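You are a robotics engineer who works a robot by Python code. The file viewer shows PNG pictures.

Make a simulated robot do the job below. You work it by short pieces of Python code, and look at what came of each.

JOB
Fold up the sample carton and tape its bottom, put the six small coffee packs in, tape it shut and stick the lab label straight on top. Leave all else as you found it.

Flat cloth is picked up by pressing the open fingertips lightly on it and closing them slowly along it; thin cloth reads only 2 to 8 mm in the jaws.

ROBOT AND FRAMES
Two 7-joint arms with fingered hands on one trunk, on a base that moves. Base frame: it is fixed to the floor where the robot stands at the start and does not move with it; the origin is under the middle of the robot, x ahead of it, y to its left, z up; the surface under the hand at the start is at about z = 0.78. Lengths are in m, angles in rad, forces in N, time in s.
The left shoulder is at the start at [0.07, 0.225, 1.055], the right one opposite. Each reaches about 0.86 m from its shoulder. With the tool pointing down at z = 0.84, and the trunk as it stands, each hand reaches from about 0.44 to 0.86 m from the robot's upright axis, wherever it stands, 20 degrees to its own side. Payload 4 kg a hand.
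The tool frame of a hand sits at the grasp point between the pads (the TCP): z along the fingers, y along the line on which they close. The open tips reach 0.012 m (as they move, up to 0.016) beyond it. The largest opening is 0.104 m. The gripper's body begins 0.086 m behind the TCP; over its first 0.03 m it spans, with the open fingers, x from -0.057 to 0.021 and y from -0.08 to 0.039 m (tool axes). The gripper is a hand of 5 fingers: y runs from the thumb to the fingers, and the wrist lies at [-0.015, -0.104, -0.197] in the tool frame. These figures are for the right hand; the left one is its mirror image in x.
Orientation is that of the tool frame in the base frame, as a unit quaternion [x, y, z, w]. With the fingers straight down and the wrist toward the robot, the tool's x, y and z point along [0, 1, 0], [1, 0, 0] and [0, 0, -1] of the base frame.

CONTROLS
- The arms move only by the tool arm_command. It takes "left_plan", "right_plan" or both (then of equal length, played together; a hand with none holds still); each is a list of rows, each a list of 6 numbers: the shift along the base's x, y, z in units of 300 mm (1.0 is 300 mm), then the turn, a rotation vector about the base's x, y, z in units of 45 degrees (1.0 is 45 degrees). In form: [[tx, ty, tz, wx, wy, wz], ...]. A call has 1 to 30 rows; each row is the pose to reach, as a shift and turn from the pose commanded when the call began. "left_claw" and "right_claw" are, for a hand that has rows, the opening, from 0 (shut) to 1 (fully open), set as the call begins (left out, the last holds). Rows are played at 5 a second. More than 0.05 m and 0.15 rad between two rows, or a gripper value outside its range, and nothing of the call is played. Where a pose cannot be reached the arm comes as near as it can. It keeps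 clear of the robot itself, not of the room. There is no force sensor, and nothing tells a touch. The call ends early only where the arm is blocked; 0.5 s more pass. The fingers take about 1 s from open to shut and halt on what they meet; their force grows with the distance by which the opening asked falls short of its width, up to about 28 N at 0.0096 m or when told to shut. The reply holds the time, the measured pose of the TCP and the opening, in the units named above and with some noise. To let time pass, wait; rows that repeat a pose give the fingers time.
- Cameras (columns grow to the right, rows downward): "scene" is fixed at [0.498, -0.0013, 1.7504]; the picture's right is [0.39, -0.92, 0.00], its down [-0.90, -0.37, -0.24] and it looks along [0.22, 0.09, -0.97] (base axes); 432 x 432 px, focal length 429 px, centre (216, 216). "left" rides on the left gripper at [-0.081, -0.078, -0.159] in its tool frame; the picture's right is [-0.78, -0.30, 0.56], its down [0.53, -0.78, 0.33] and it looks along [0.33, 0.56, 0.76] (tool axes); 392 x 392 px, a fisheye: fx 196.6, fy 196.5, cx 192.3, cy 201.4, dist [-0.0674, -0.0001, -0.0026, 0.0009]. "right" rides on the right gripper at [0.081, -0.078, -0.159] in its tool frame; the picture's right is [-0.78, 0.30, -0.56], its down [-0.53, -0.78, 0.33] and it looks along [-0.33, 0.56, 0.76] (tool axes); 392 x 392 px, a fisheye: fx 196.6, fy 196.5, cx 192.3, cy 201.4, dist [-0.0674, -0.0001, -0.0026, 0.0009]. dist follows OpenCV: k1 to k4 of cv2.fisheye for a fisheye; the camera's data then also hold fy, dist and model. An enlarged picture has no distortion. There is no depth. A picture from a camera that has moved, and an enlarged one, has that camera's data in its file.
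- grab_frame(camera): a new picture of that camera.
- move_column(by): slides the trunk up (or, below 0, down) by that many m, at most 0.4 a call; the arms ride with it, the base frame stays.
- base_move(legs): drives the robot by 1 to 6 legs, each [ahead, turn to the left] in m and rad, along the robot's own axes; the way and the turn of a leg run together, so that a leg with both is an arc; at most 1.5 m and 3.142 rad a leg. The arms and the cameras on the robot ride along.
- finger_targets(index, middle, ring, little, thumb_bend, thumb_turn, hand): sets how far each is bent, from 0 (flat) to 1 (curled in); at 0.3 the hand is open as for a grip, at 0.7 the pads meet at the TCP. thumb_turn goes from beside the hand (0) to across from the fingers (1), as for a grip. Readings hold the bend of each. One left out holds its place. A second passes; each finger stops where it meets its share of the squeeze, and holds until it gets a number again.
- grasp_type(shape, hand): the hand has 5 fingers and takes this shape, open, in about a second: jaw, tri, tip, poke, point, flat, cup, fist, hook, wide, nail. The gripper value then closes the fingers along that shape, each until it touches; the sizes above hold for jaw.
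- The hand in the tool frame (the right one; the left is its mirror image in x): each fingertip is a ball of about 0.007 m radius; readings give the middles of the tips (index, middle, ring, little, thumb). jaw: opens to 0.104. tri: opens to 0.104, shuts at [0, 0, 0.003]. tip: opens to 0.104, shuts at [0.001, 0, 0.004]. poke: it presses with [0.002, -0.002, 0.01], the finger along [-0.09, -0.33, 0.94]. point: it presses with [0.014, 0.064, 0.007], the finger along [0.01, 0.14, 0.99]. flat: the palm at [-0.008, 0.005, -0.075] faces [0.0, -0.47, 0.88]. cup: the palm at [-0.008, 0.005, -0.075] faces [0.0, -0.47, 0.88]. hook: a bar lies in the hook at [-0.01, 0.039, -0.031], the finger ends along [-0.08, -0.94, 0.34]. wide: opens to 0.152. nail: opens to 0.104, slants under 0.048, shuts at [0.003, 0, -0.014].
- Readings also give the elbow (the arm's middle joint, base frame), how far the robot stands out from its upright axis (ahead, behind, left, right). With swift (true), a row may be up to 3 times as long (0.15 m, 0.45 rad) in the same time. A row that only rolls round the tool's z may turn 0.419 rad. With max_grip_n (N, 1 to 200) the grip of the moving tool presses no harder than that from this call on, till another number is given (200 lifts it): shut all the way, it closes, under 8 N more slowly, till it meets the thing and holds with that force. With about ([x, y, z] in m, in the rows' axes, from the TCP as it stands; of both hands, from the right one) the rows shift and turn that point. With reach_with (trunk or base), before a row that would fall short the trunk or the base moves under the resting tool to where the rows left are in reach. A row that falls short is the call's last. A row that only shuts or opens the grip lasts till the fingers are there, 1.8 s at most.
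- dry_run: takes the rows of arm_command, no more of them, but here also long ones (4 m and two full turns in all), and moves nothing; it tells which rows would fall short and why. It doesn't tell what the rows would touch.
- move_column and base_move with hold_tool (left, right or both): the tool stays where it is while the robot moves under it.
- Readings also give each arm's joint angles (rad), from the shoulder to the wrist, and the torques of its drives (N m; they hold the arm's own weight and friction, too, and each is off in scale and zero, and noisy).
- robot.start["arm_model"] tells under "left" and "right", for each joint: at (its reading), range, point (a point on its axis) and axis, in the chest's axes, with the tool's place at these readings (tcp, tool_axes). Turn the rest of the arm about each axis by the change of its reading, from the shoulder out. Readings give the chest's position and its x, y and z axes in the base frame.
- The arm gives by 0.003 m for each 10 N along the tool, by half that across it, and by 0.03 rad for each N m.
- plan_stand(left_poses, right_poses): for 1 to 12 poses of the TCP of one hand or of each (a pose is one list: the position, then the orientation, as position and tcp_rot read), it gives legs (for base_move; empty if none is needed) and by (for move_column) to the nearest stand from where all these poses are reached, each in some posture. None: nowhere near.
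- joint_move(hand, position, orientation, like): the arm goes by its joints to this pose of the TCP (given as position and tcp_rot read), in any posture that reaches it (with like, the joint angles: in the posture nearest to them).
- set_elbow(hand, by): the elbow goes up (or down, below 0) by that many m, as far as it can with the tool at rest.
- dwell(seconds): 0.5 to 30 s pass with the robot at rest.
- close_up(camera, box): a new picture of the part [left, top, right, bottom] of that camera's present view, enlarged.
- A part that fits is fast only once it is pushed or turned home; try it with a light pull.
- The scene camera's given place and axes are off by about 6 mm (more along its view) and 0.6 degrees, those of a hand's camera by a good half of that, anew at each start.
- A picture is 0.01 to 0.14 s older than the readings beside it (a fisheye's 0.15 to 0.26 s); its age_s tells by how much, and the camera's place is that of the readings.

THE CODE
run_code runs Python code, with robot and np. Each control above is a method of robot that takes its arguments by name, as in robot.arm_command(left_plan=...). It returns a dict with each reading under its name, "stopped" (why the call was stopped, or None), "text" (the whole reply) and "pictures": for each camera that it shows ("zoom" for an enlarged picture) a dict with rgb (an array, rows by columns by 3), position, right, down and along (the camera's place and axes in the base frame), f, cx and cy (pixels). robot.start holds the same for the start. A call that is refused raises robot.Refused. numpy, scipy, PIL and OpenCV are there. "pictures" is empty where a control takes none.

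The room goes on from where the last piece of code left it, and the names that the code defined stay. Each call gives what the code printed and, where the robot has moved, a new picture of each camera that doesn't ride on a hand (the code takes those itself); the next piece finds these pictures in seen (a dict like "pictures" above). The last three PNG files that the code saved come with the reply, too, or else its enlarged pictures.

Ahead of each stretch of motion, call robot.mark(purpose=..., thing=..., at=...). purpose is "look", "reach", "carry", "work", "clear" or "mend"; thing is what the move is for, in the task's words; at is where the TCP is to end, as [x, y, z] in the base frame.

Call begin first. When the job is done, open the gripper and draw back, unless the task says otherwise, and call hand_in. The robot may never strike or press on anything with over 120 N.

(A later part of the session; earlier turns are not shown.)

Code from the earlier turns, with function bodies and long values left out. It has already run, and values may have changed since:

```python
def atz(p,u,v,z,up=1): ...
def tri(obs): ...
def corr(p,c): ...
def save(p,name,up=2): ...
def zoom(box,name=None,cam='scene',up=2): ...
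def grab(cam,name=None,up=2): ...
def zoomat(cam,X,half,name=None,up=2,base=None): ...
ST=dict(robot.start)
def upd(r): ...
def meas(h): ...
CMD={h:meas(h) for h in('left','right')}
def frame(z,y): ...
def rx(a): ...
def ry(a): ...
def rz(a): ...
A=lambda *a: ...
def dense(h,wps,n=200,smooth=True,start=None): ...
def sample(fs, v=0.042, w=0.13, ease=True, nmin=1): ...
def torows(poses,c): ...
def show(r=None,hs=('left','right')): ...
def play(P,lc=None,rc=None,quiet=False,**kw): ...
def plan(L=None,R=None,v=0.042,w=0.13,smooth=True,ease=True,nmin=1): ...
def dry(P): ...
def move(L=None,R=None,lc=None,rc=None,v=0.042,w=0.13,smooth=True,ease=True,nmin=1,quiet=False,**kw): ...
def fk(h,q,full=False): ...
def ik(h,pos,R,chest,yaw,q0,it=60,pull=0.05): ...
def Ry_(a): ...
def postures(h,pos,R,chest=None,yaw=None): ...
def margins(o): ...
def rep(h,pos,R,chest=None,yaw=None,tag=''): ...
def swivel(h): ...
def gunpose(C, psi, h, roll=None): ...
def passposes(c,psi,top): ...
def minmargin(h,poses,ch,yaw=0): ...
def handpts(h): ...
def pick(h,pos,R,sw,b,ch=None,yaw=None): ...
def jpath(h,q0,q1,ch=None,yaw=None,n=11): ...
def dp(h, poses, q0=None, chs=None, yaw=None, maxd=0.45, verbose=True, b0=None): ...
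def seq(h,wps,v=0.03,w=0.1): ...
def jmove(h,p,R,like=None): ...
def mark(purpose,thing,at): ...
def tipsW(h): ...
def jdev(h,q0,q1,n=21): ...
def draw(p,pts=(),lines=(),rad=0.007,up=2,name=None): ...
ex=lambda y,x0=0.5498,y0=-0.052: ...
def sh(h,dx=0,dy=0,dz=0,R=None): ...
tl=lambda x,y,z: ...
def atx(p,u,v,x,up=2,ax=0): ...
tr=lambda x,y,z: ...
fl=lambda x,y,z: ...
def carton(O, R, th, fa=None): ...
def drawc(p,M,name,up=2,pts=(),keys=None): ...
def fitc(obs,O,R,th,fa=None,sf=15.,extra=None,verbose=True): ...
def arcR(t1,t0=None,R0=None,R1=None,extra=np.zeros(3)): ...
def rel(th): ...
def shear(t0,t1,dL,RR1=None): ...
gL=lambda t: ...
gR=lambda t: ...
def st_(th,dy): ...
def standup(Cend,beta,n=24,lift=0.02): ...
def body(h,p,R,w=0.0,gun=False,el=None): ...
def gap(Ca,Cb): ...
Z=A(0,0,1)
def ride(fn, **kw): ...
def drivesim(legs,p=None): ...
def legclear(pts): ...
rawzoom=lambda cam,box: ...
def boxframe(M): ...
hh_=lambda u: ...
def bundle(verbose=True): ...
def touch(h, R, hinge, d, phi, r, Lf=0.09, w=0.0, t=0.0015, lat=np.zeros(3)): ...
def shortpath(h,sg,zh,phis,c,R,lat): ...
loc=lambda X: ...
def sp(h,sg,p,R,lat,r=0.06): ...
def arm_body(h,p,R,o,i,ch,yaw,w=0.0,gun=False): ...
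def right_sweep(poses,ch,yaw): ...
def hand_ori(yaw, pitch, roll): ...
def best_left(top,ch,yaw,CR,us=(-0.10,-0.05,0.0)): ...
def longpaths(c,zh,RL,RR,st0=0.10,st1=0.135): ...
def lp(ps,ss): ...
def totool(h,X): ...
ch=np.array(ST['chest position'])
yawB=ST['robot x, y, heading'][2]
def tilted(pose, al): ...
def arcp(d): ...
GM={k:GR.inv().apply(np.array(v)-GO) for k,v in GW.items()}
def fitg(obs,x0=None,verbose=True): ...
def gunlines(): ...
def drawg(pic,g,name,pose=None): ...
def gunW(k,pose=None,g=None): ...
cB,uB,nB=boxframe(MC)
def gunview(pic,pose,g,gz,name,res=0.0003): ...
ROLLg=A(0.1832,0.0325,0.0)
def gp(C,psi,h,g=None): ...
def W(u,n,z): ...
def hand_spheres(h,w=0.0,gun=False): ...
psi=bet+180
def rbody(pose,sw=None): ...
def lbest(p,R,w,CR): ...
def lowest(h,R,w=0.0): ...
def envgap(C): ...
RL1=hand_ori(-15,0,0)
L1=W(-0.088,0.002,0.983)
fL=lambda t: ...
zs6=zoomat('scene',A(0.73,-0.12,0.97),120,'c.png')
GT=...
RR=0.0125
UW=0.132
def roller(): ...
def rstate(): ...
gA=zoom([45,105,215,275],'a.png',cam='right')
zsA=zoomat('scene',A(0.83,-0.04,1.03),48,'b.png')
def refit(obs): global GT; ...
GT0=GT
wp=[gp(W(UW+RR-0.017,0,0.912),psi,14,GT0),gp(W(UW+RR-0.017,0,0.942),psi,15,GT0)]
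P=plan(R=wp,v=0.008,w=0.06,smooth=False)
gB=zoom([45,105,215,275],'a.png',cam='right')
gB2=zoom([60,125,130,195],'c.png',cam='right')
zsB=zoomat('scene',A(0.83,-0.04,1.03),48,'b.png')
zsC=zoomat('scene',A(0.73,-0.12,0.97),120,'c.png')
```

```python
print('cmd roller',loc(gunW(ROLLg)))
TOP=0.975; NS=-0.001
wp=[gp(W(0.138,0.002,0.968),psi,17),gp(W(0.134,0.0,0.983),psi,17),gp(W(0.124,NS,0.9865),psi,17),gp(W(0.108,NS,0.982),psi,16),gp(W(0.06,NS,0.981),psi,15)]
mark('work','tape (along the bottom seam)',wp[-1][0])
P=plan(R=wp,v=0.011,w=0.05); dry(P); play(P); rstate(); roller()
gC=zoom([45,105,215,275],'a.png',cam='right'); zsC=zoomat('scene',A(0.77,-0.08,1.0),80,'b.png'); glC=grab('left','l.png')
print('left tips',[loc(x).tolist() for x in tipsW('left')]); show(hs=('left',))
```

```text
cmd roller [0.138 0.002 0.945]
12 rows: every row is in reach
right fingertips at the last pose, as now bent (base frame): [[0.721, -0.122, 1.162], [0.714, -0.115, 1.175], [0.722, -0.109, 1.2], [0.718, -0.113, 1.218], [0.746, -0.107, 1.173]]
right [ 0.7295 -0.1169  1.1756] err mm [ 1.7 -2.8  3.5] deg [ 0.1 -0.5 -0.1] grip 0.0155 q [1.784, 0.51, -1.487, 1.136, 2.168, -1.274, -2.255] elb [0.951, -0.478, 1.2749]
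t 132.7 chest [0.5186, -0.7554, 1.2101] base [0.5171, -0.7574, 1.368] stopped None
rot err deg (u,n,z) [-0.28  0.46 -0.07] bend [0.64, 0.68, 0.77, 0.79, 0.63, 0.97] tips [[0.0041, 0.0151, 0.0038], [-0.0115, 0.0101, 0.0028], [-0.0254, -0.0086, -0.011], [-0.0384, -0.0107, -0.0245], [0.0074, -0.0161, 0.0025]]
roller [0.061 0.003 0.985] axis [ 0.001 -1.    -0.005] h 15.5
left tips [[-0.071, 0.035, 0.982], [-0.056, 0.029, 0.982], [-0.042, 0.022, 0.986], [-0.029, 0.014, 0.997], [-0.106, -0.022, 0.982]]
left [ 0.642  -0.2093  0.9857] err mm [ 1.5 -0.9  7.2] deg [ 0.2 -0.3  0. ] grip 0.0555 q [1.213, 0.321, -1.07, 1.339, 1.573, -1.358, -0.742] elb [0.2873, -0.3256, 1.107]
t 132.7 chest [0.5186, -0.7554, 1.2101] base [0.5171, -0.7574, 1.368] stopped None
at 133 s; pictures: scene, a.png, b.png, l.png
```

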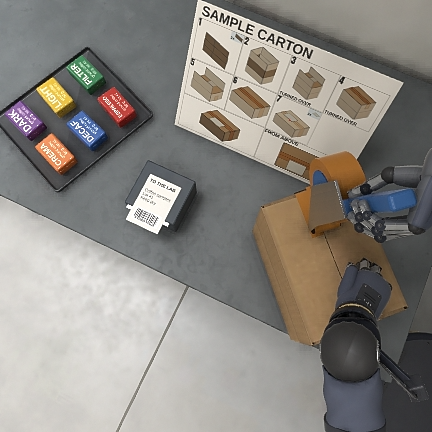

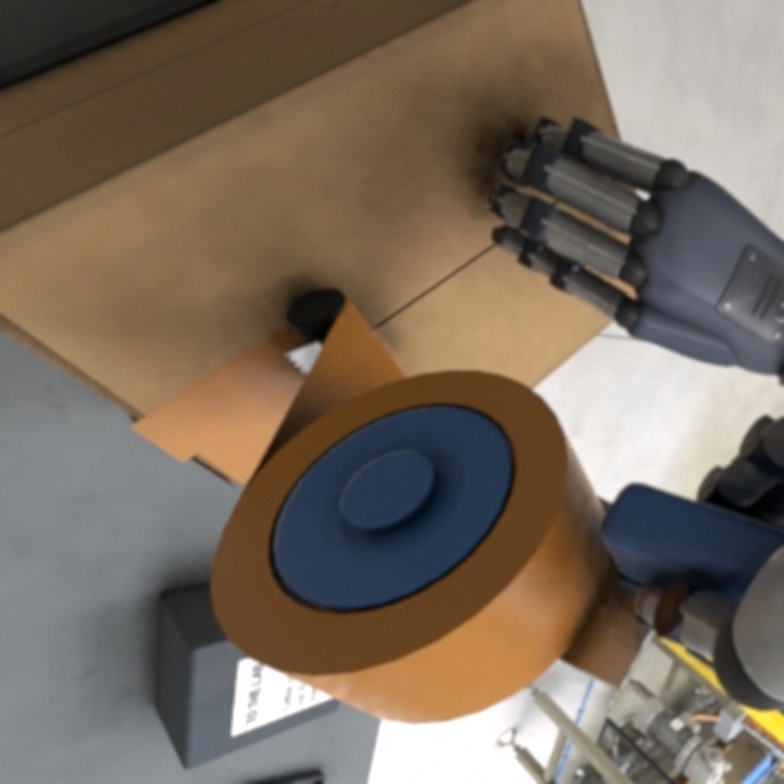

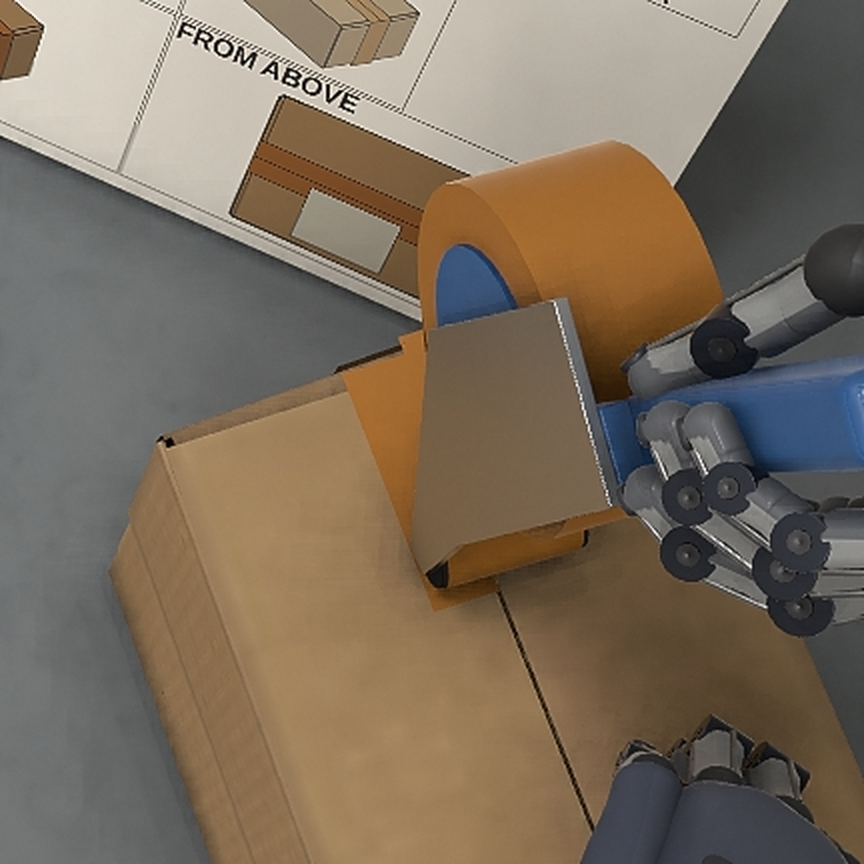

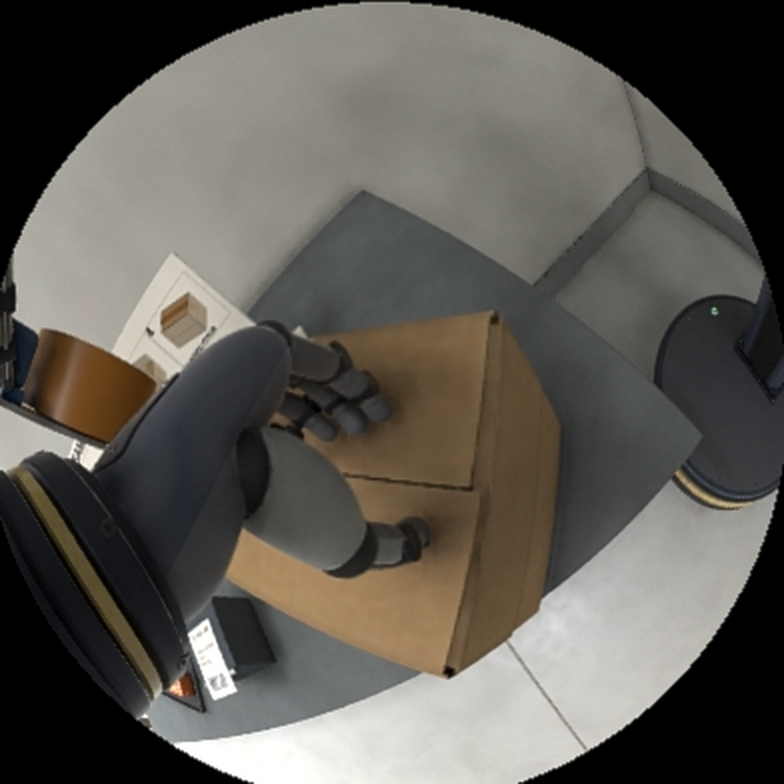

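```python
refit([(gC,315,305,'roll'),(gC,389,489,'hub'),(gC,616,514,'hn'),(gC,620,686,'pc'),(zsC,561,299,'pc'),(zsC,617,507,'pc2'),(gC,285,354,'bt')])
print(ST['left_bend'])
CLn=body('left',*meas('left'),0.06,el=ST['left_elbow'])
for ug in (0.03,0.015,0.0,-0.01):
    print(ug,[round(gap(CLn,rbody(gp(W(ug,NS,0.985),psi,h))),3) for h in (0,8,15)])
for pt in [(341,374),(434,611),(497,593)]: print(loc(atz(zsC,*pt,0.975,2)))
for pt in [(133,428),(285,328),(375,328),(492,246)]: print(loc(atz(gC,*pt,0.975,2)))
RL2=hand_ori(-10,30,-12); lo,pt=lowest('left',RL2); print(lo,pt)
print(RL2.apply(np.array([[-0.006,0.007,0.004],[0.011,0.007,0.004],[0.027,0.008,0],[0.042,0.01,-0.012],[0,-0.008,0.003]])))
```

```text
gun in tool: origin [ 0.0132 -0.0008 -0.0052] euler YZX [-43.1   9.3  -1.3] res [0.1, 0.7, 2.1, 0.9, 0.6, 0.7, 0.3]
tips in gun frame [[0.0021, 0.0154, 0.0132], [-0.0106, 0.0122, 0.023], [-0.0329, -0.0031, 0.0221], [-0.0518, -0.0021, 0.0212], [-0.0014, -0.0155, 0.0093]]
roller [0.056 0.004 0.985] axis [ 0.008 -1.    -0.004] h 14.3
[0.48, 0.47, 0.44, 0.45, 0.5, 1.0]
0.03 [np.float64(0.041), np.float64(0.041), np.float64(0.033)]
0.015 [np.float64(0.026), np.float64(0.026), np.float64(0.02)]
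0.0 [np.float64(0.012), np.float64(0.012), np.float64(0.006)]
-0.01 [np.float64(0.003), np.float64(0.003), np.float64(-0.003)]
[ 0.128 -0.027  0.975]
[ 0.039 -0.026  0.975]
[ 0.039 -0.003  0.975]
[0.135 0.022 0.975]
[0.07  0.023 0.975]
[0.04  0.001 0.975]
[-0.031  0.002  0.975]
-0.016117717944340866 [-0.0052 -0.0002 -0.0051]
[[ 0.0069 -0.0072  0.0013]
 [ 0.0098  0.0092 -0.0023]
 [ 0.0116  0.0256 -0.0017]
 [ 0.0103  0.0431  0.0063]
 [-0.0056 -0.0004 -0.0065]]
at 133 s; pictures: none, as the robot has not moved
```

```python
wp=[gp(W(0.0,NS,0.981),psi,10)]
mark('work','tape (along the bottom seam)',wp[-1][0])
P=plan(R=wp,v=0.014,w=0.05); play(P); rstate(); roller()
L2=W(-0.085,-0.064,0.983)
wl=[(W(-0.090,0.0,0.998),hand_ori(-14,4,-2)),(W(-0.090,-0.035,1.008),hand_ori(-12,18,-8)),(W(-0.086,-0.063,0.999),RL2),(L2,RL2)]
P=plan(L=wl,v=0.02,w=0.09); CRn=body('right',*meas('right'),0.02,True,el=ST['right_elbow'])
print([round(gap(body('left',*q,0.04),CRn),3) for q in P['left']]); dry(P)
mark('work','carton (steady it beside the seam)',L2)
play({'left':P['left'][:2]},quiet=True); play({'left':P['left'][2:]},lc=0.0)
print('left tips',[loc(x).tolist() for x in tipsW('left')]); rstate(); roller()
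gD=zoom([45,60,255,270],'a.png',cam='right'); zsD=zoomat('scene',A(0.70,-0.15,1.0),110,'b.png'); glD=grab('left','l.png')
```

```text
right [ 0.6958 -0.1437  1.1782] err mm [ 0.4 -3.1  5.6] deg [-0.  -0.4 -0.1] grip 0.0155 q [1.778, 0.532, -1.475, 1.265, 2.194, -1.229, -2.143] elb [0.9573, -0.4808, 1.2717]
t 134.2 chest [0.5178, -0.7546, 1.2099] base [0.5171, -0.7574, 1.368] stopped None
rot err deg (u,n,z) [-0.27  0.29 -0.06] bend [0.64, 0.68, 0.77, 0.79, 0.63, 0.97] tips [[0.0041, 0.0151, 0.0038], [-0.0115, 0.0101, 0.0028], [-0.0254, -0.0086, -0.011], [-0.0384, -0.0107, -0.0245], [0.0074, -0.0161, 0.0025]]
roller [-0.001  0.003  0.987] axis [ 0.001 -1.    -0.005] h 10.3
[np.float64(0.013), np.float64(0.012), np.float64(0.014), np.float64(0.02), np.float64(0.03), np.float64(0.04), np.float64(0.049), np.float64(0.048), np.float64(0.047)]
9 rows: every row is in reach
left fingertips at the last pose, as now bent (base frame): [[0.634, -0.166, 1.0], [0.639, -0.15, 0.998], [0.641, -0.133, 0.998], [0.638, -0.116, 1.006], [0.57, -0.157, 0.963]]
left [ 0.5986 -0.1576  0.9916] err mm [-1.3 -1.3  8.6] deg [ 0.4 -0.1  0.1] grip 0.0232 q [1.021, 0.375, -0.75, 1.047, 1.939, -1.347, -1.047] elb [0.258, -0.3496, 1.0595]
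t 137.0 chest [0.515, -0.7549, 1.2109] base [0.5171, -0.7574, 1.37] stopped None
left tips [[-0.082, -0.049, 0.997], [-0.068, -0.059, 0.994], [-0.056, -0.07, 0.995], [-0.03, -0.07, 1.014], [-0.099, -0.07, 0.982]]
rot err deg (u,n,z) [-0.37  0.11  0.  ] bend [0.63, 0.68, 0.77, 0.79, 0.63, 0.97] tips [[0.0041, 0.0151, 0.0038], [-0.0115, 0.0101, 0.0028], [-0.0254, -0.0086, -0.011], [-0.0377, -0.0108, -0.0249], [0.0072, -0.0152, 0.0016]]
roller [-0.004  0.003  0.987] axis [-0.    -1.    -0.006] h 10.1
at 138 s; pictures: scene, a.png, b.png, l.png
```

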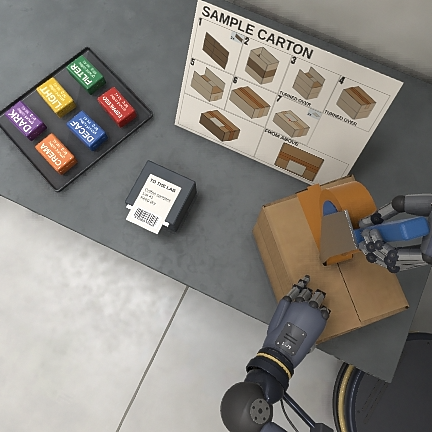

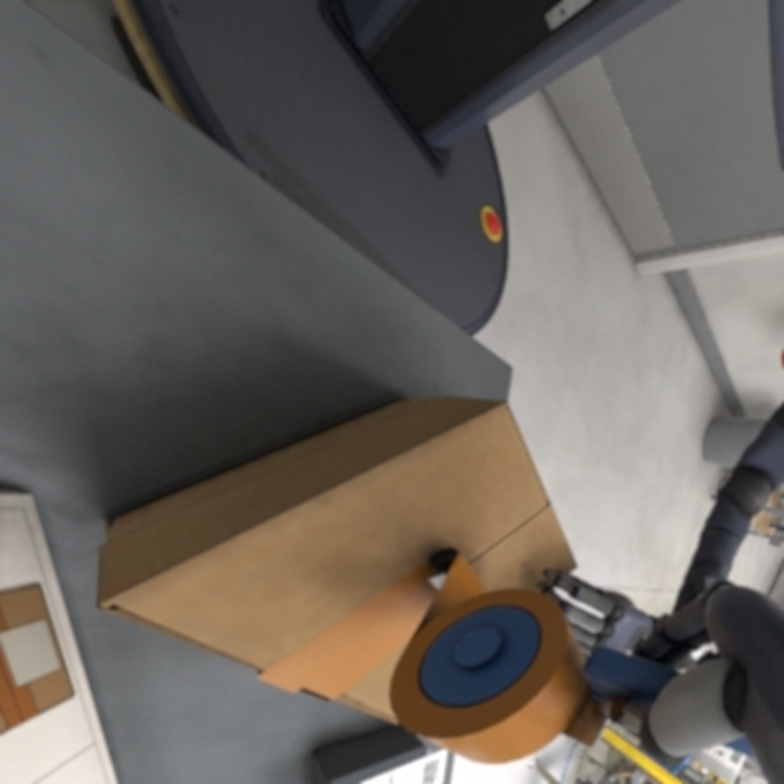

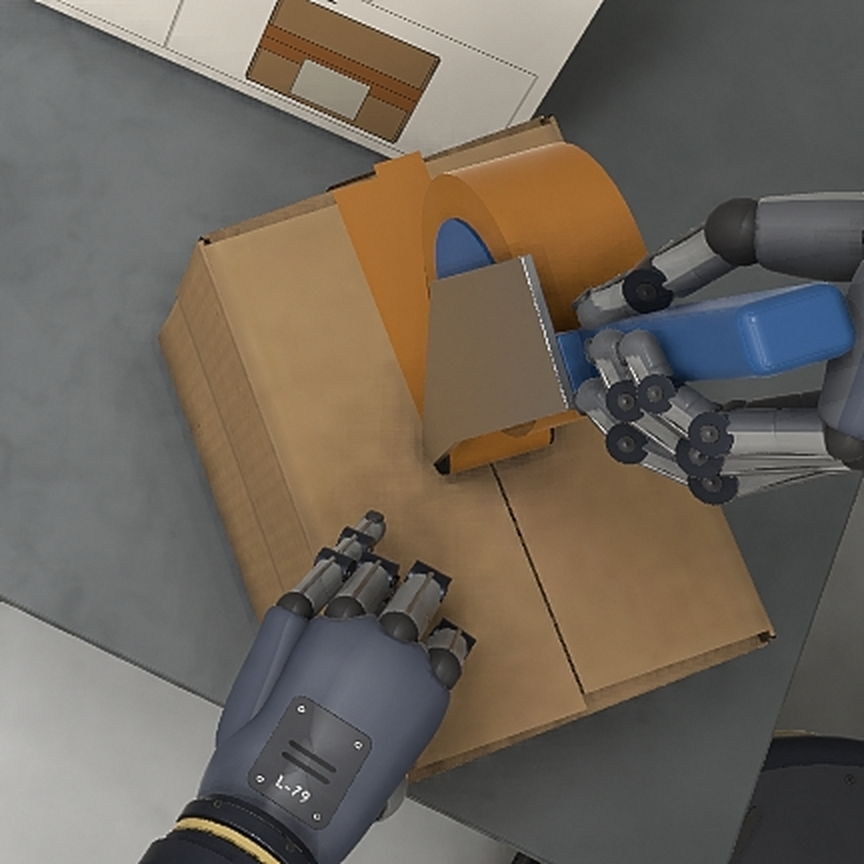

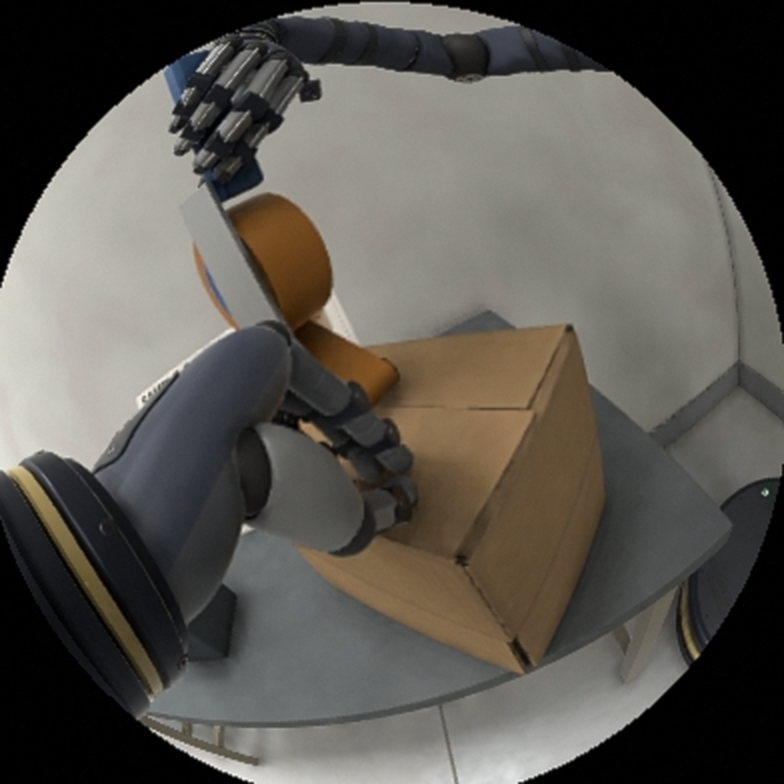

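```python
zlD=zoom([190,140,330,345],'a.png',cam='left')
print('C',loc(tri([(zsD,767,637,2),(glD,569,328,2)])[0]),'seam end',loc(tri([(zsD,582,694,2),(glD,531,409,2)])[0]),'D',loc(atz(glD,461,561,0.972,2)))
print('low',loc(atz(glD,530,672,0.782,2)),loc(atz(glD,605,497,0.782,2)))
UN=-0.134
wp=[gp(W(-0.06,NS,0.981),psi,24),gp(W(-0.118,NS,0.981),psi,40),gp(W(UN-0.002,NS,0.979),psi,45),gp(W(UN-RR+0.006,NS,0.968),psi,49),gp(W(UN-RR+0.010,NS,0.95),psi,52),gp(W(UN-RR+0.010,NS,0.913),psi,54)]
P=plan(R=wp,v=0.014,w=0.06)
b,out=dp('right',P['right'],q0=ST['right_joint angles'])
CLn=body('left',*meas('left'),0.023,el=ST['left_elbow']); s_=ch+rz(np.degrees(yawB)).apply([0.07,0.225,0])
CLn=np.vstack([CLn]+[[*(np.array(ST['left_elbow'])*(1-t)+s_*t),0.06] for t in np.linspace(0,1,6)])
print([round(float(gap(CLn,rbody(q,sw))),3) for q,(sw,_) in zip(P['right'],out)]); dry(P);
```

```text
C [-0.127  0.091  0.974] seam end [-0.127  0.004  0.973] D [-0.136 -0.088  0.972]
low [-0.135 -0.092  0.782] [-0.127  0.095  0.782]
right margin 0.4
   0 64 [ 1.52  0.48 -1.03  1.31  1.83 -1.42 -2.02]
   4 64 [ 1.48  0.47 -1.    1.57  1.66 -1.41 -1.83]
   8 64 [ 1.44  0.41 -0.99  1.78  1.47 -1.45 -1.65]
   12 68 [ 1.46  0.32 -1.06  1.94  1.3  -1.51 -1.47]
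   16 76 [ 1.53  0.21 -1.2   2.04  1.17 -1.56 -1.3 ]
   20 84 [ 1.57  0.1  -1.38  2.1   1.01 -1.59 -1.15]
   25 84 [ 1.47  0.07 -1.52  2.12  0.82 -1.59 -1.12]
[0.051, 0.046, 0.038, 0.032, 0.026, 0.019, 0.013, 0.009, 0.008, 0.006, 0.006, 0.009, 0.012, 0.015, 0.02, 0.026, 0.033, 0.04, 0.045, 0.048, 0.048, 0.047, 0.049, 0.051, 0.051, 0.051]
26 rows: every row is in reach
right fingertips at the last pose, as now bent (base frame): [[0.49, -0.317, 1.034], [0.478, -0.315, 1.044], [0.472, -0.322, 1.07], [0.46, -0.333, 1.08], [0.505, -0.311, 1.06]]
at 138 s; pictures: scene, a.png
```

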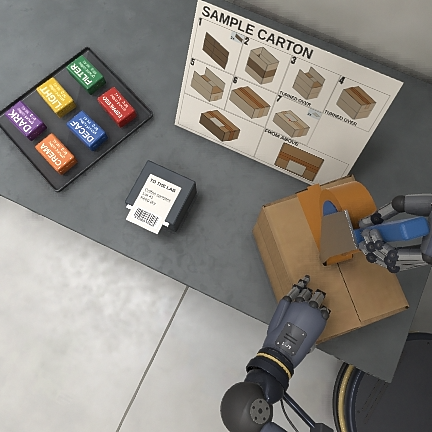

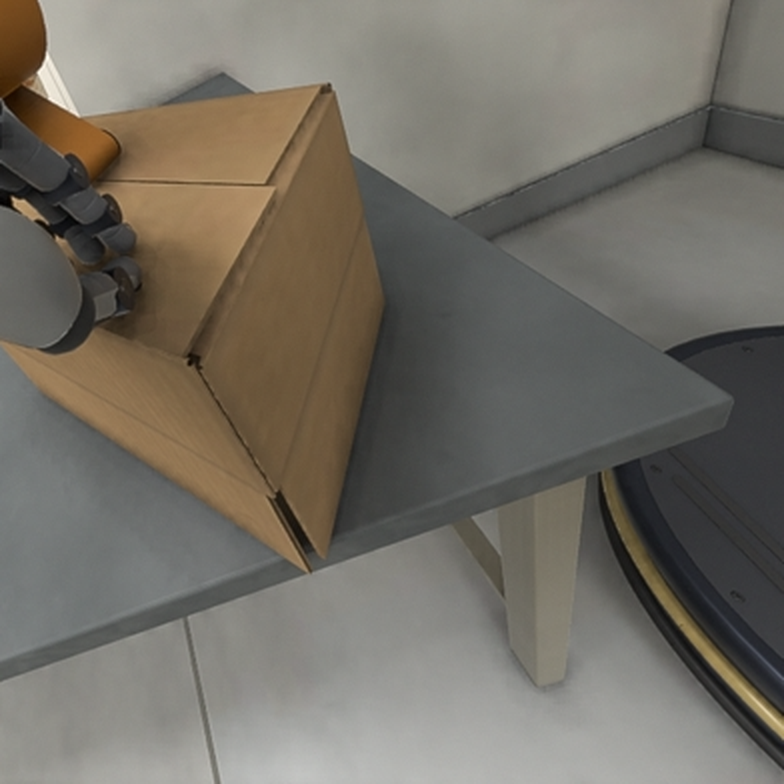

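```python
UN=-0.133
wp=[gp(W(-0.06,NS,0.981),psi,24),gp(W(-0.118,NS,0.981),psi,40),gp(W(UN-0.001,NS,0.979),psi,45),gp(W(UN-RR+0.007,NS,0.968),psi,49),gp(W(UN-RR+0.011,NS,0.952),psi,52)]
mark('work','tape (to the end of the seam and over the edge)',wp[-1][0])
P=plan(L=[sh('left',dz=0.002)],R=wp,v=0.014,w=0.06); play(P); rstate(); roller()
print('left tips',[loc(x).tolist() for x in tipsW('left')])
gE=zoom([45,105,215,275],'a.png',cam='right'); zsE=zoomat('scene',A(0.65,-0.2,1.0),110,'b.png'); glE=grab('left'); zlE=zoomat('left',W(-0.17,0,1.0),80,'c.png',base=glE)
```

```text
left [ 0.6001 -0.1583  0.9873] err mm [ 0.2 -2.   2.3] deg [ 0.2  0.2 -0.1] grip 0.0 q [1.016, 0.374, -0.752, 1.047, 1.934, -1.346, -1.049] elb [0.2619, -0.3479, 1.0579]
right [ 0.4958 -0.3134  1.0964] err mm [-0.3 -2.5  3.5] deg [ 1.  -1.1 -0.1] grip 0.016 q [2.164, 0.03, -1.845, 2.108, 1.218, -1.052, -0.848] elb [0.7987, -0.4601, 1.3858]
t 142.8 chest [0.5155, -0.7556, 1.2092] base [0.5171, -0.7574, 1.368] stopped None
rot err deg (u,n,z) [ 0.05  1.54 -0.06] bend [0.69, 0.7, 0.77, 0.79, 0.58, 0.97] tips [[0.0138, 0.0084, 0.0028], [-0.0114, 0.0087, 0.0023], [-0.0244, -0.0095, -0.0111], [-0.0369, -0.0098, -0.0227], [0.0071, -0.0229, 0.0032]]
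roller [-0.133  0.001  0.959] axis [ 0.001 -1.     0.001] h 53.5
left tips [[-0.087, -0.053, 0.988], [-0.077, -0.066, 0.985], [-0.064, -0.077, 0.983], [-0.032, -0.072, 1.006], [-0.086, -0.061, 0.989]]
at 143 s; pictures: scene, a.png, b.png, c.png
```

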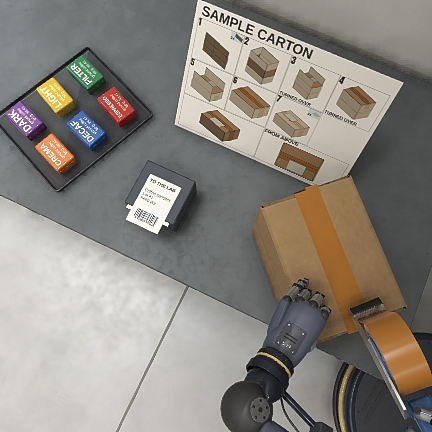

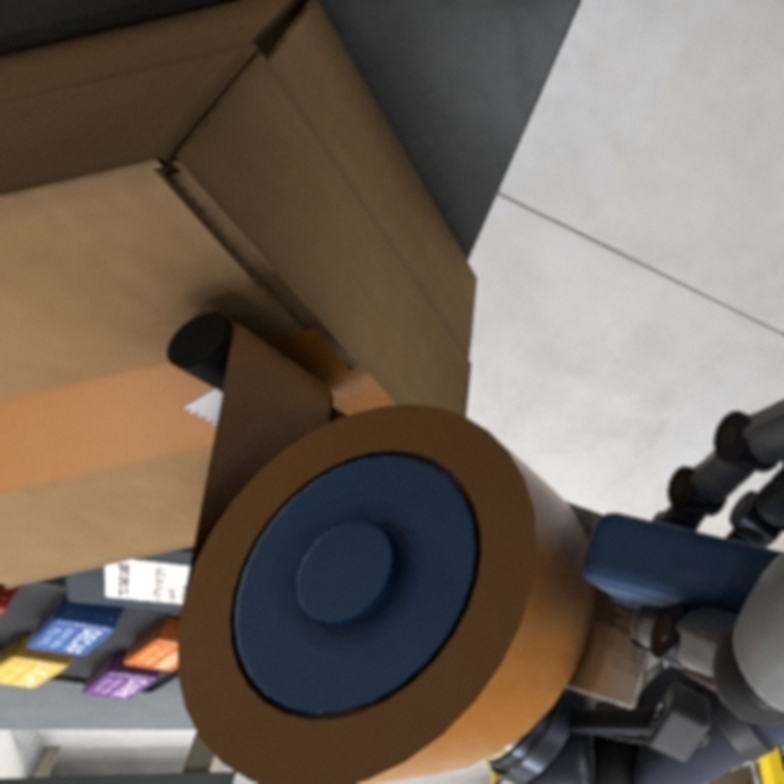

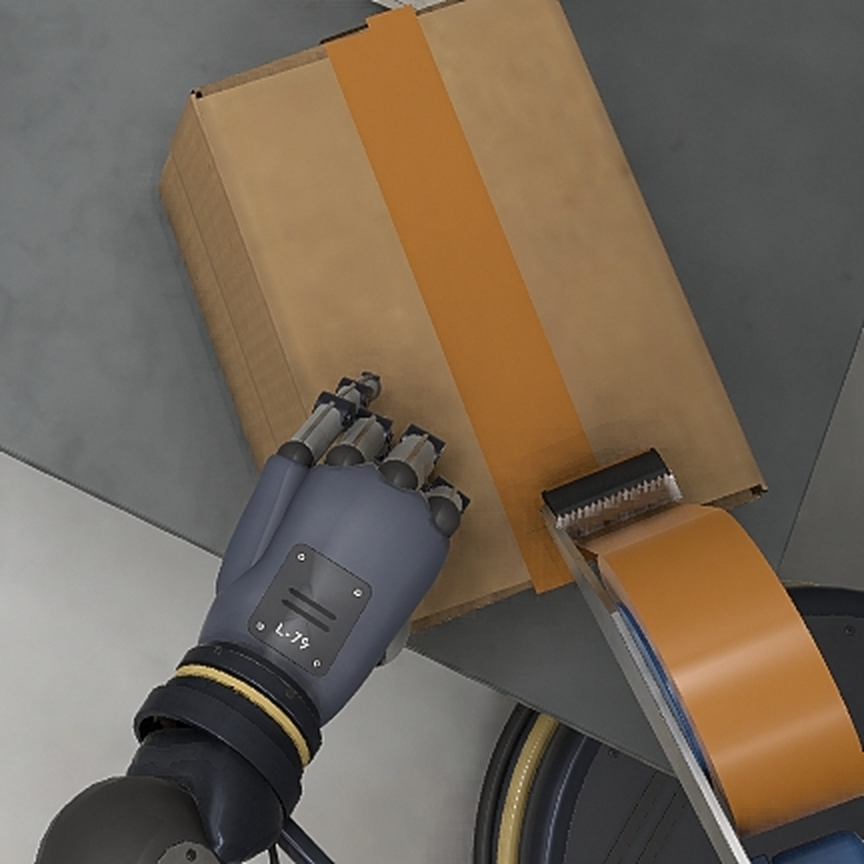

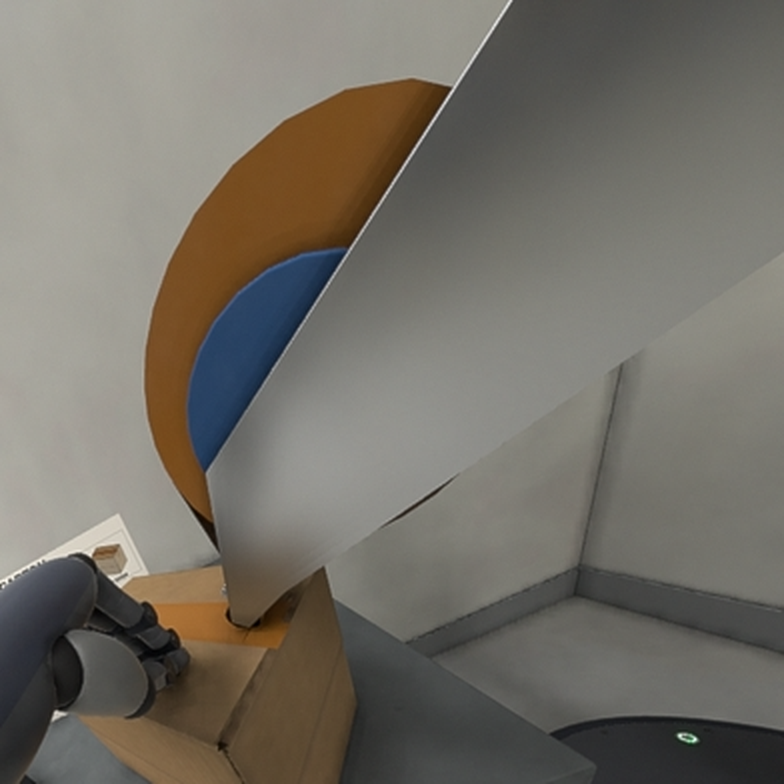

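```python
GTp=GT
GM['btb']=A(0.1712,0.0063,0.0253)
refit([(gE,199,341,'roll'),(gE,345,573,'hub'),(gE,600,548,'hn'),(gE,636,707,'pc'),(gE,184,407,'bt'),(zsE,683,499,'bt'),(zsE,559,529,'btb'),(zlE,243,615,'rollb')])
drawg(gE,GT,'a.png'); drawg(zsE,GT,'b.png')
print('tape edges',[loc(atz(zsE,*pt,0.975,2)).tolist() for pt in [(326,45),(538,593),(413,8),(593,460)]],'C',loc(atz(zsE,760,489,0.973,2)))
zlE2=zoomat('left',W(-0.125,0,0.975),36,'c.png',base=glE)
```

```text
gun in tool: origin [ 0.0169 -0.0116 -0.008 ] euler YZX [-41.5   1.2 -14.5] res [0.4, 0.2, 1.3, 1.2, 0.9, 11.1, 5.6, 1.8]
tips in gun frame [[0.0052, 0.0167, 0.0148], [-0.014, 0.0133, 0.0308], [-0.033, -0.0036, 0.0249], [-0.05, -0.0034, 0.0245], [-0.0002, -0.0147, 0.0116]]
roller [-0.109  0.019  0.988] axis [-0.08  -0.973 -0.215] h 61.6
tape edges [[0.127, -0.027, 0.975], [-0.139, -0.025, 0.975], [0.132, 0.019, 0.975], [-0.092, 0.02, 0.975]] C [-0.127  0.088  0.973]
at 143 s; pictures: a.png, b.png, c.png
```

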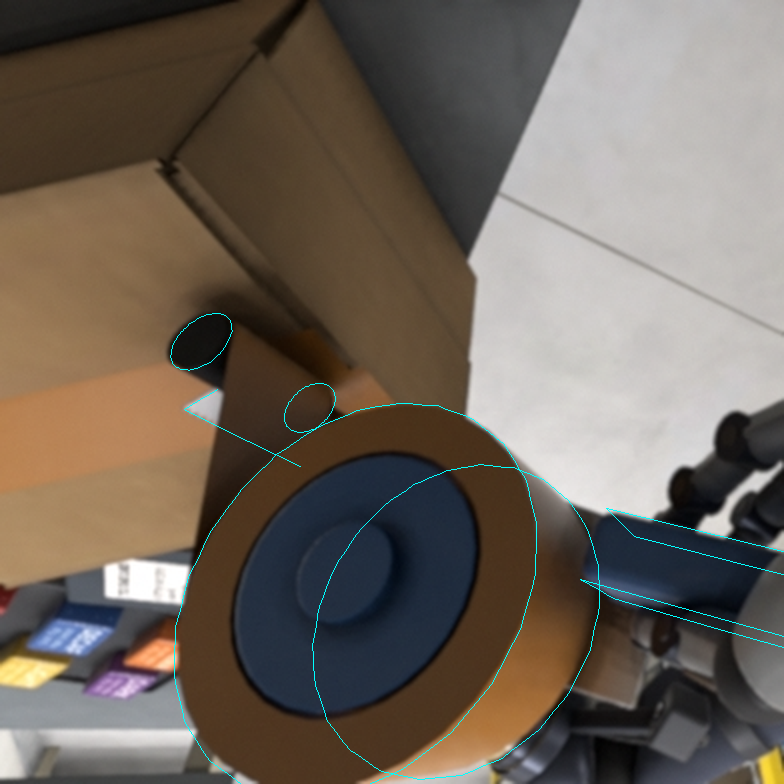

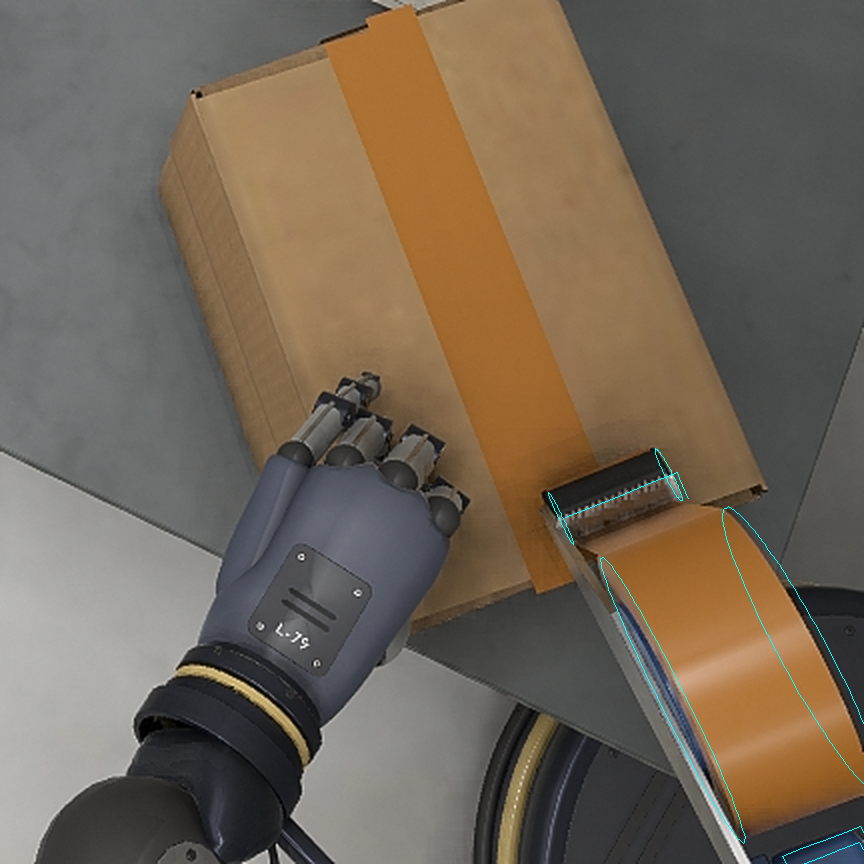

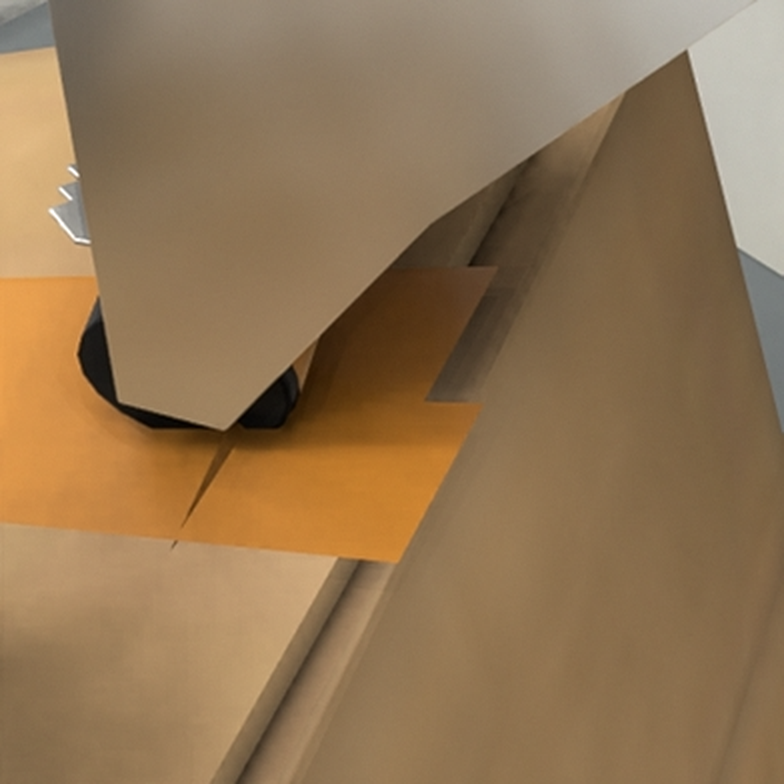

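```python
wp=[gp(W(-0.118,0.006,0.9855),psi,57)]
mark('mend','tape tool (level the roller on the seam)',wp[-1][0])
P=plan(L=[sh('left',dz=-0.002)],R=wp,v=0.008,w=0.05); dry(P); play(P); rstate(); roller()
gF=zoom([45,105,215,275],'a.png',cam='right'); zsF=zoomat('scene',A(0.6,-0.25,1.0),60,'b.png'); glF=grab('left'); zlF=zoomat('left',W(-0.135,0,0.975),40,'c.png',base=glF)
```

```text
7 rows: every row is in reach
left fingertips at the last pose, as now bent (base frame): [[0.605, -0.165, 0.984], [0.604, -0.148, 0.981], [0.609, -0.132, 0.98], [0.634, -0.115, 1.003], [0.602, -0.158, 0.985]]
right fingertips at the last pose, as now bent (base frame): [[0.505, -0.312, 1.097], [0.484, -0.31, 1.11], [0.482, -0.318, 1.135], [0.472, -0.328, 1.144], [0.516, -0.306, 1.126]]
left [ 0.5997 -0.1564  0.9865] err mm [-0.2 -0.1  3.5] deg [ 0.3 -0.   0. ] grip 0.0 q [1.018, 0.37, -0.75, 1.04, 1.936, -1.347, -1.054] elb [0.2612, -0.3516, 1.0575]
right [ 0.4966 -0.3117  1.1132] err mm [-0.1 -0.9  2.7] deg [ 0.2 -0.8 -0.1] grip 0.016 q [2.129, 0.058, -1.831, 2.19, 0.969, -1.119, -0.55] elb [0.8083, -0.4537, 1.3812]
t 144.5 chest [0.5159, -0.7558, 1.2092] base [0.5171, -0.7574, 1.368] stopped None
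rot err deg (u,n,z) [-0.36  0.73 -0.1 ] bend [0.68, 0.7, 0.77, 0.79, 0.59, 0.97] tips [[0.0138, 0.0084, 0.0028], [-0.0114, 0.0087, 0.0023], [-0.025, -0.0112, -0.0125], [-0.0361, -0.0091, -0.024], [0.0077, -0.0222, 0.0036]]
roller [-0.117  0.008  0.99 ] axis [ 0.002 -1.    -0.006] h 57.7
at 144 s; pictures: scene, a.png, b.png, c.png
```

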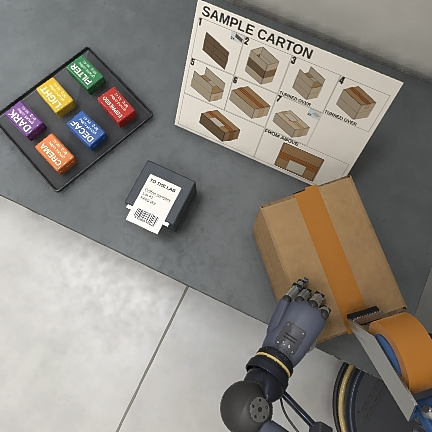

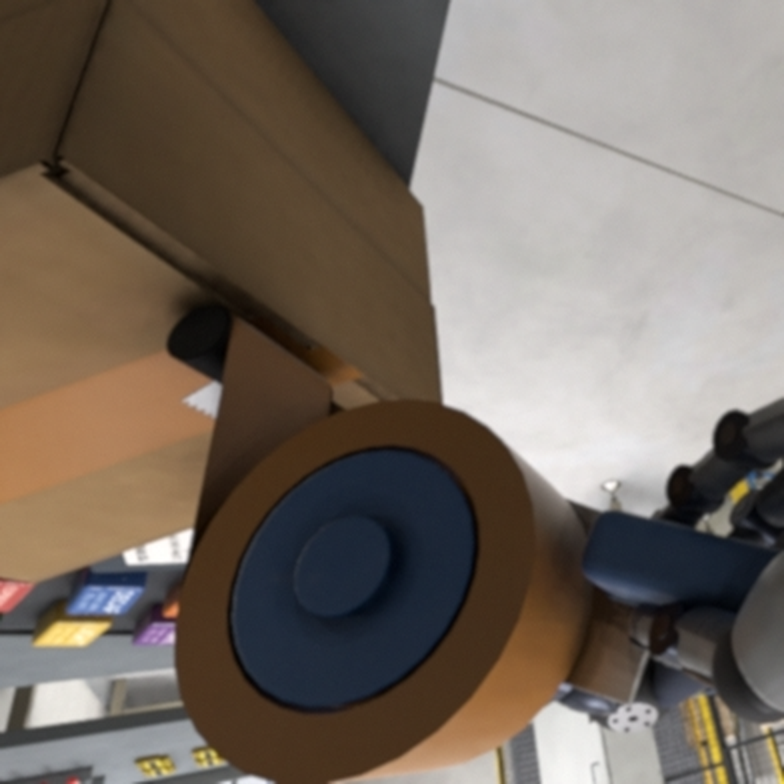

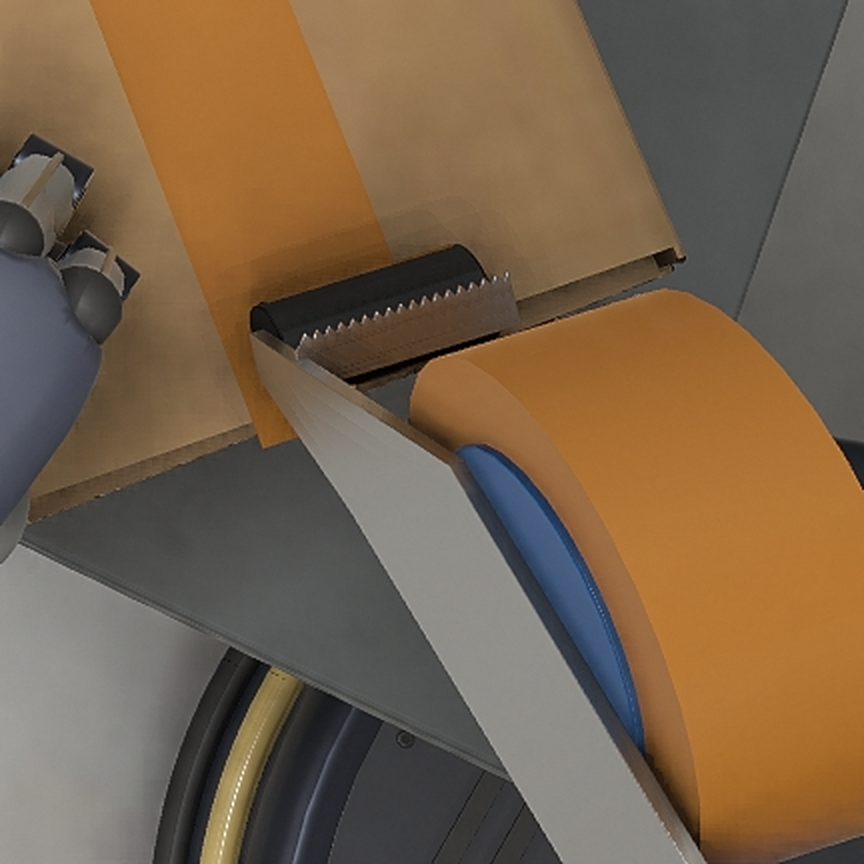

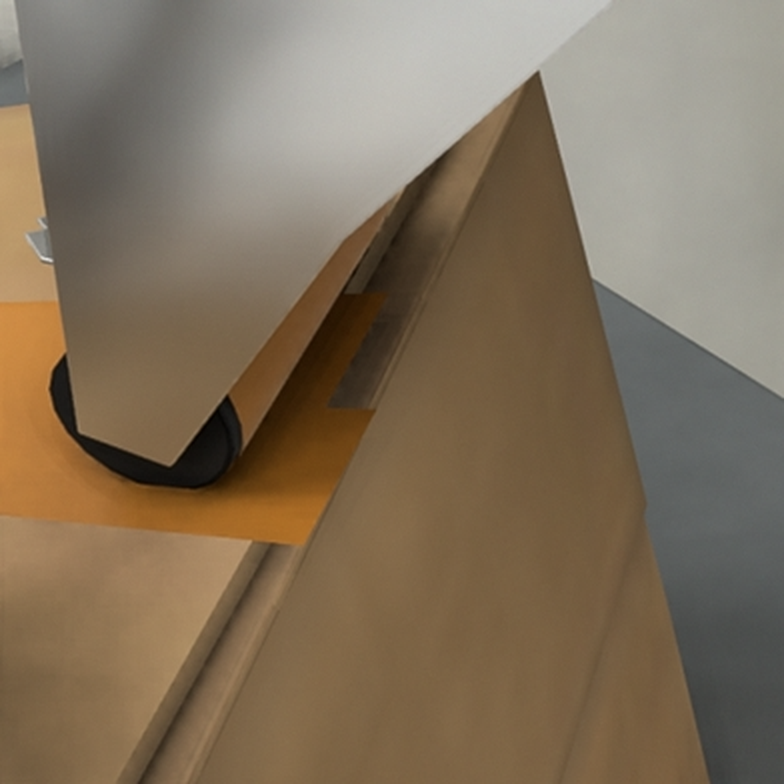

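```python
refit([(gF,198,333,'roll'),(gF,342,565,'hub'),(gF,598,545,'hn'),(gF,634,702,'pc'),(gF,182,402,'bt'),(zsF,509,274,'bt'),(zsF,303,336,'btb')])
print('C',loc(atz(zsF,676,260,0.973,2)),'wall top edge',loc(atz(zsF,520,333,0.971,2)),loc(atz(zsF,100,496,0.971,2)),'cmd',loc(gunW(ROLLg)))
UN=-0.133; ZE=0.973
def arc2(a,pen): a=np.radians(a); return W(UN-(RR-pen)*np.sin(a),-0.001,ZE+(RR-pen)*np.cos(a))
wp=[gp(W(-0.132,0.001,0.985),psi,57),gp(arc2(35,0.0),psi,57),gp(arc2(70,0.0),psi,58),gp(W(UN-RR+0.001,-0.002,0.966),psi,59),gp(W(UN-RR+0.005,-0.002,0.948),psi,60)]
mark('work','tape (over the edge and down the near wall)',wp[-1][0])
P=plan(R=wp,v=0.007,w=0.05); dry(P); play(P); rstate(); roller()
gG=zoom([45,105,215,275],'a.png',cam='right'); zsG=zoomat('scene',A(0.6,-0.25,1.0),60,'b.png'); glG=grab('left'); zlG=zoomat('left',W(-0.14,0,0.955),44,'c.png',base=glG)
```

```text
gun in tool: origin [ 0.0171 -0.0109 -0.0069] euler YZX [-41.1   2.  -16.1] res [0.4, 1.1, 0.8, 0.9, 0.8, 1.3, 1.0]
tips in gun frame [[0.0046, 0.0158, 0.0145], [-0.0147, 0.0122, 0.0303], [-0.0354, -0.0056, 0.0228], [-0.0513, -0.0026, 0.0223], [-0.0006, -0.0148, 0.0105]]
roller [-0.119  0.008  0.987] axis [-0.01  -0.999 -0.03 ] h 56.8
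C [-0.128  0.088  0.973] wall top edge [-0.133  0.046  0.971] [-0.138 -0.066  0.971] cmd [-0.12   0.007  0.983]
12 rows: every row is in reach
right fingertips at the last pose, as now bent (base frame): [[0.479, -0.324, 1.053], [0.457, -0.323, 1.065], [0.455, -0.333, 1.091], [0.444, -0.344, 1.097], [0.489, -0.321, 1.082]]
right [ 0.4695 -0.3247  1.0673] err mm [-0.3 -0.6  0.9] deg [-0.   0.2  0. ] grip 0.0159 q [1.836, -0.058, -1.78, 2.169, 0.745, -1.41, -0.565] elb [0.7795, -0.4139, 1.2909]
t 148.0 chest [0.5157, -0.7539, 1.206] base [0.5171, -0.7574, 1.368] stopped None
rot err deg (u,n,z) [ 0.12 -0.21  0.01] bend [0.65, 0.7, 0.78, 0.79, 0.61, 0.96] tips [[0.0141, 0.011, 0.0017], [-0.0114, 0.0087, 0.0023], [-0.025, -0.0112, -0.0125], [-0.0365, -0.0112, -0.0233], [0.0108, -0.0196, 0.0035]]
roller [-0.142 -0.002  0.948] axis [-0.    -1.     0.002] h 59.8
at 148 s; pictures: scene, a.png, b.png, c.png
```

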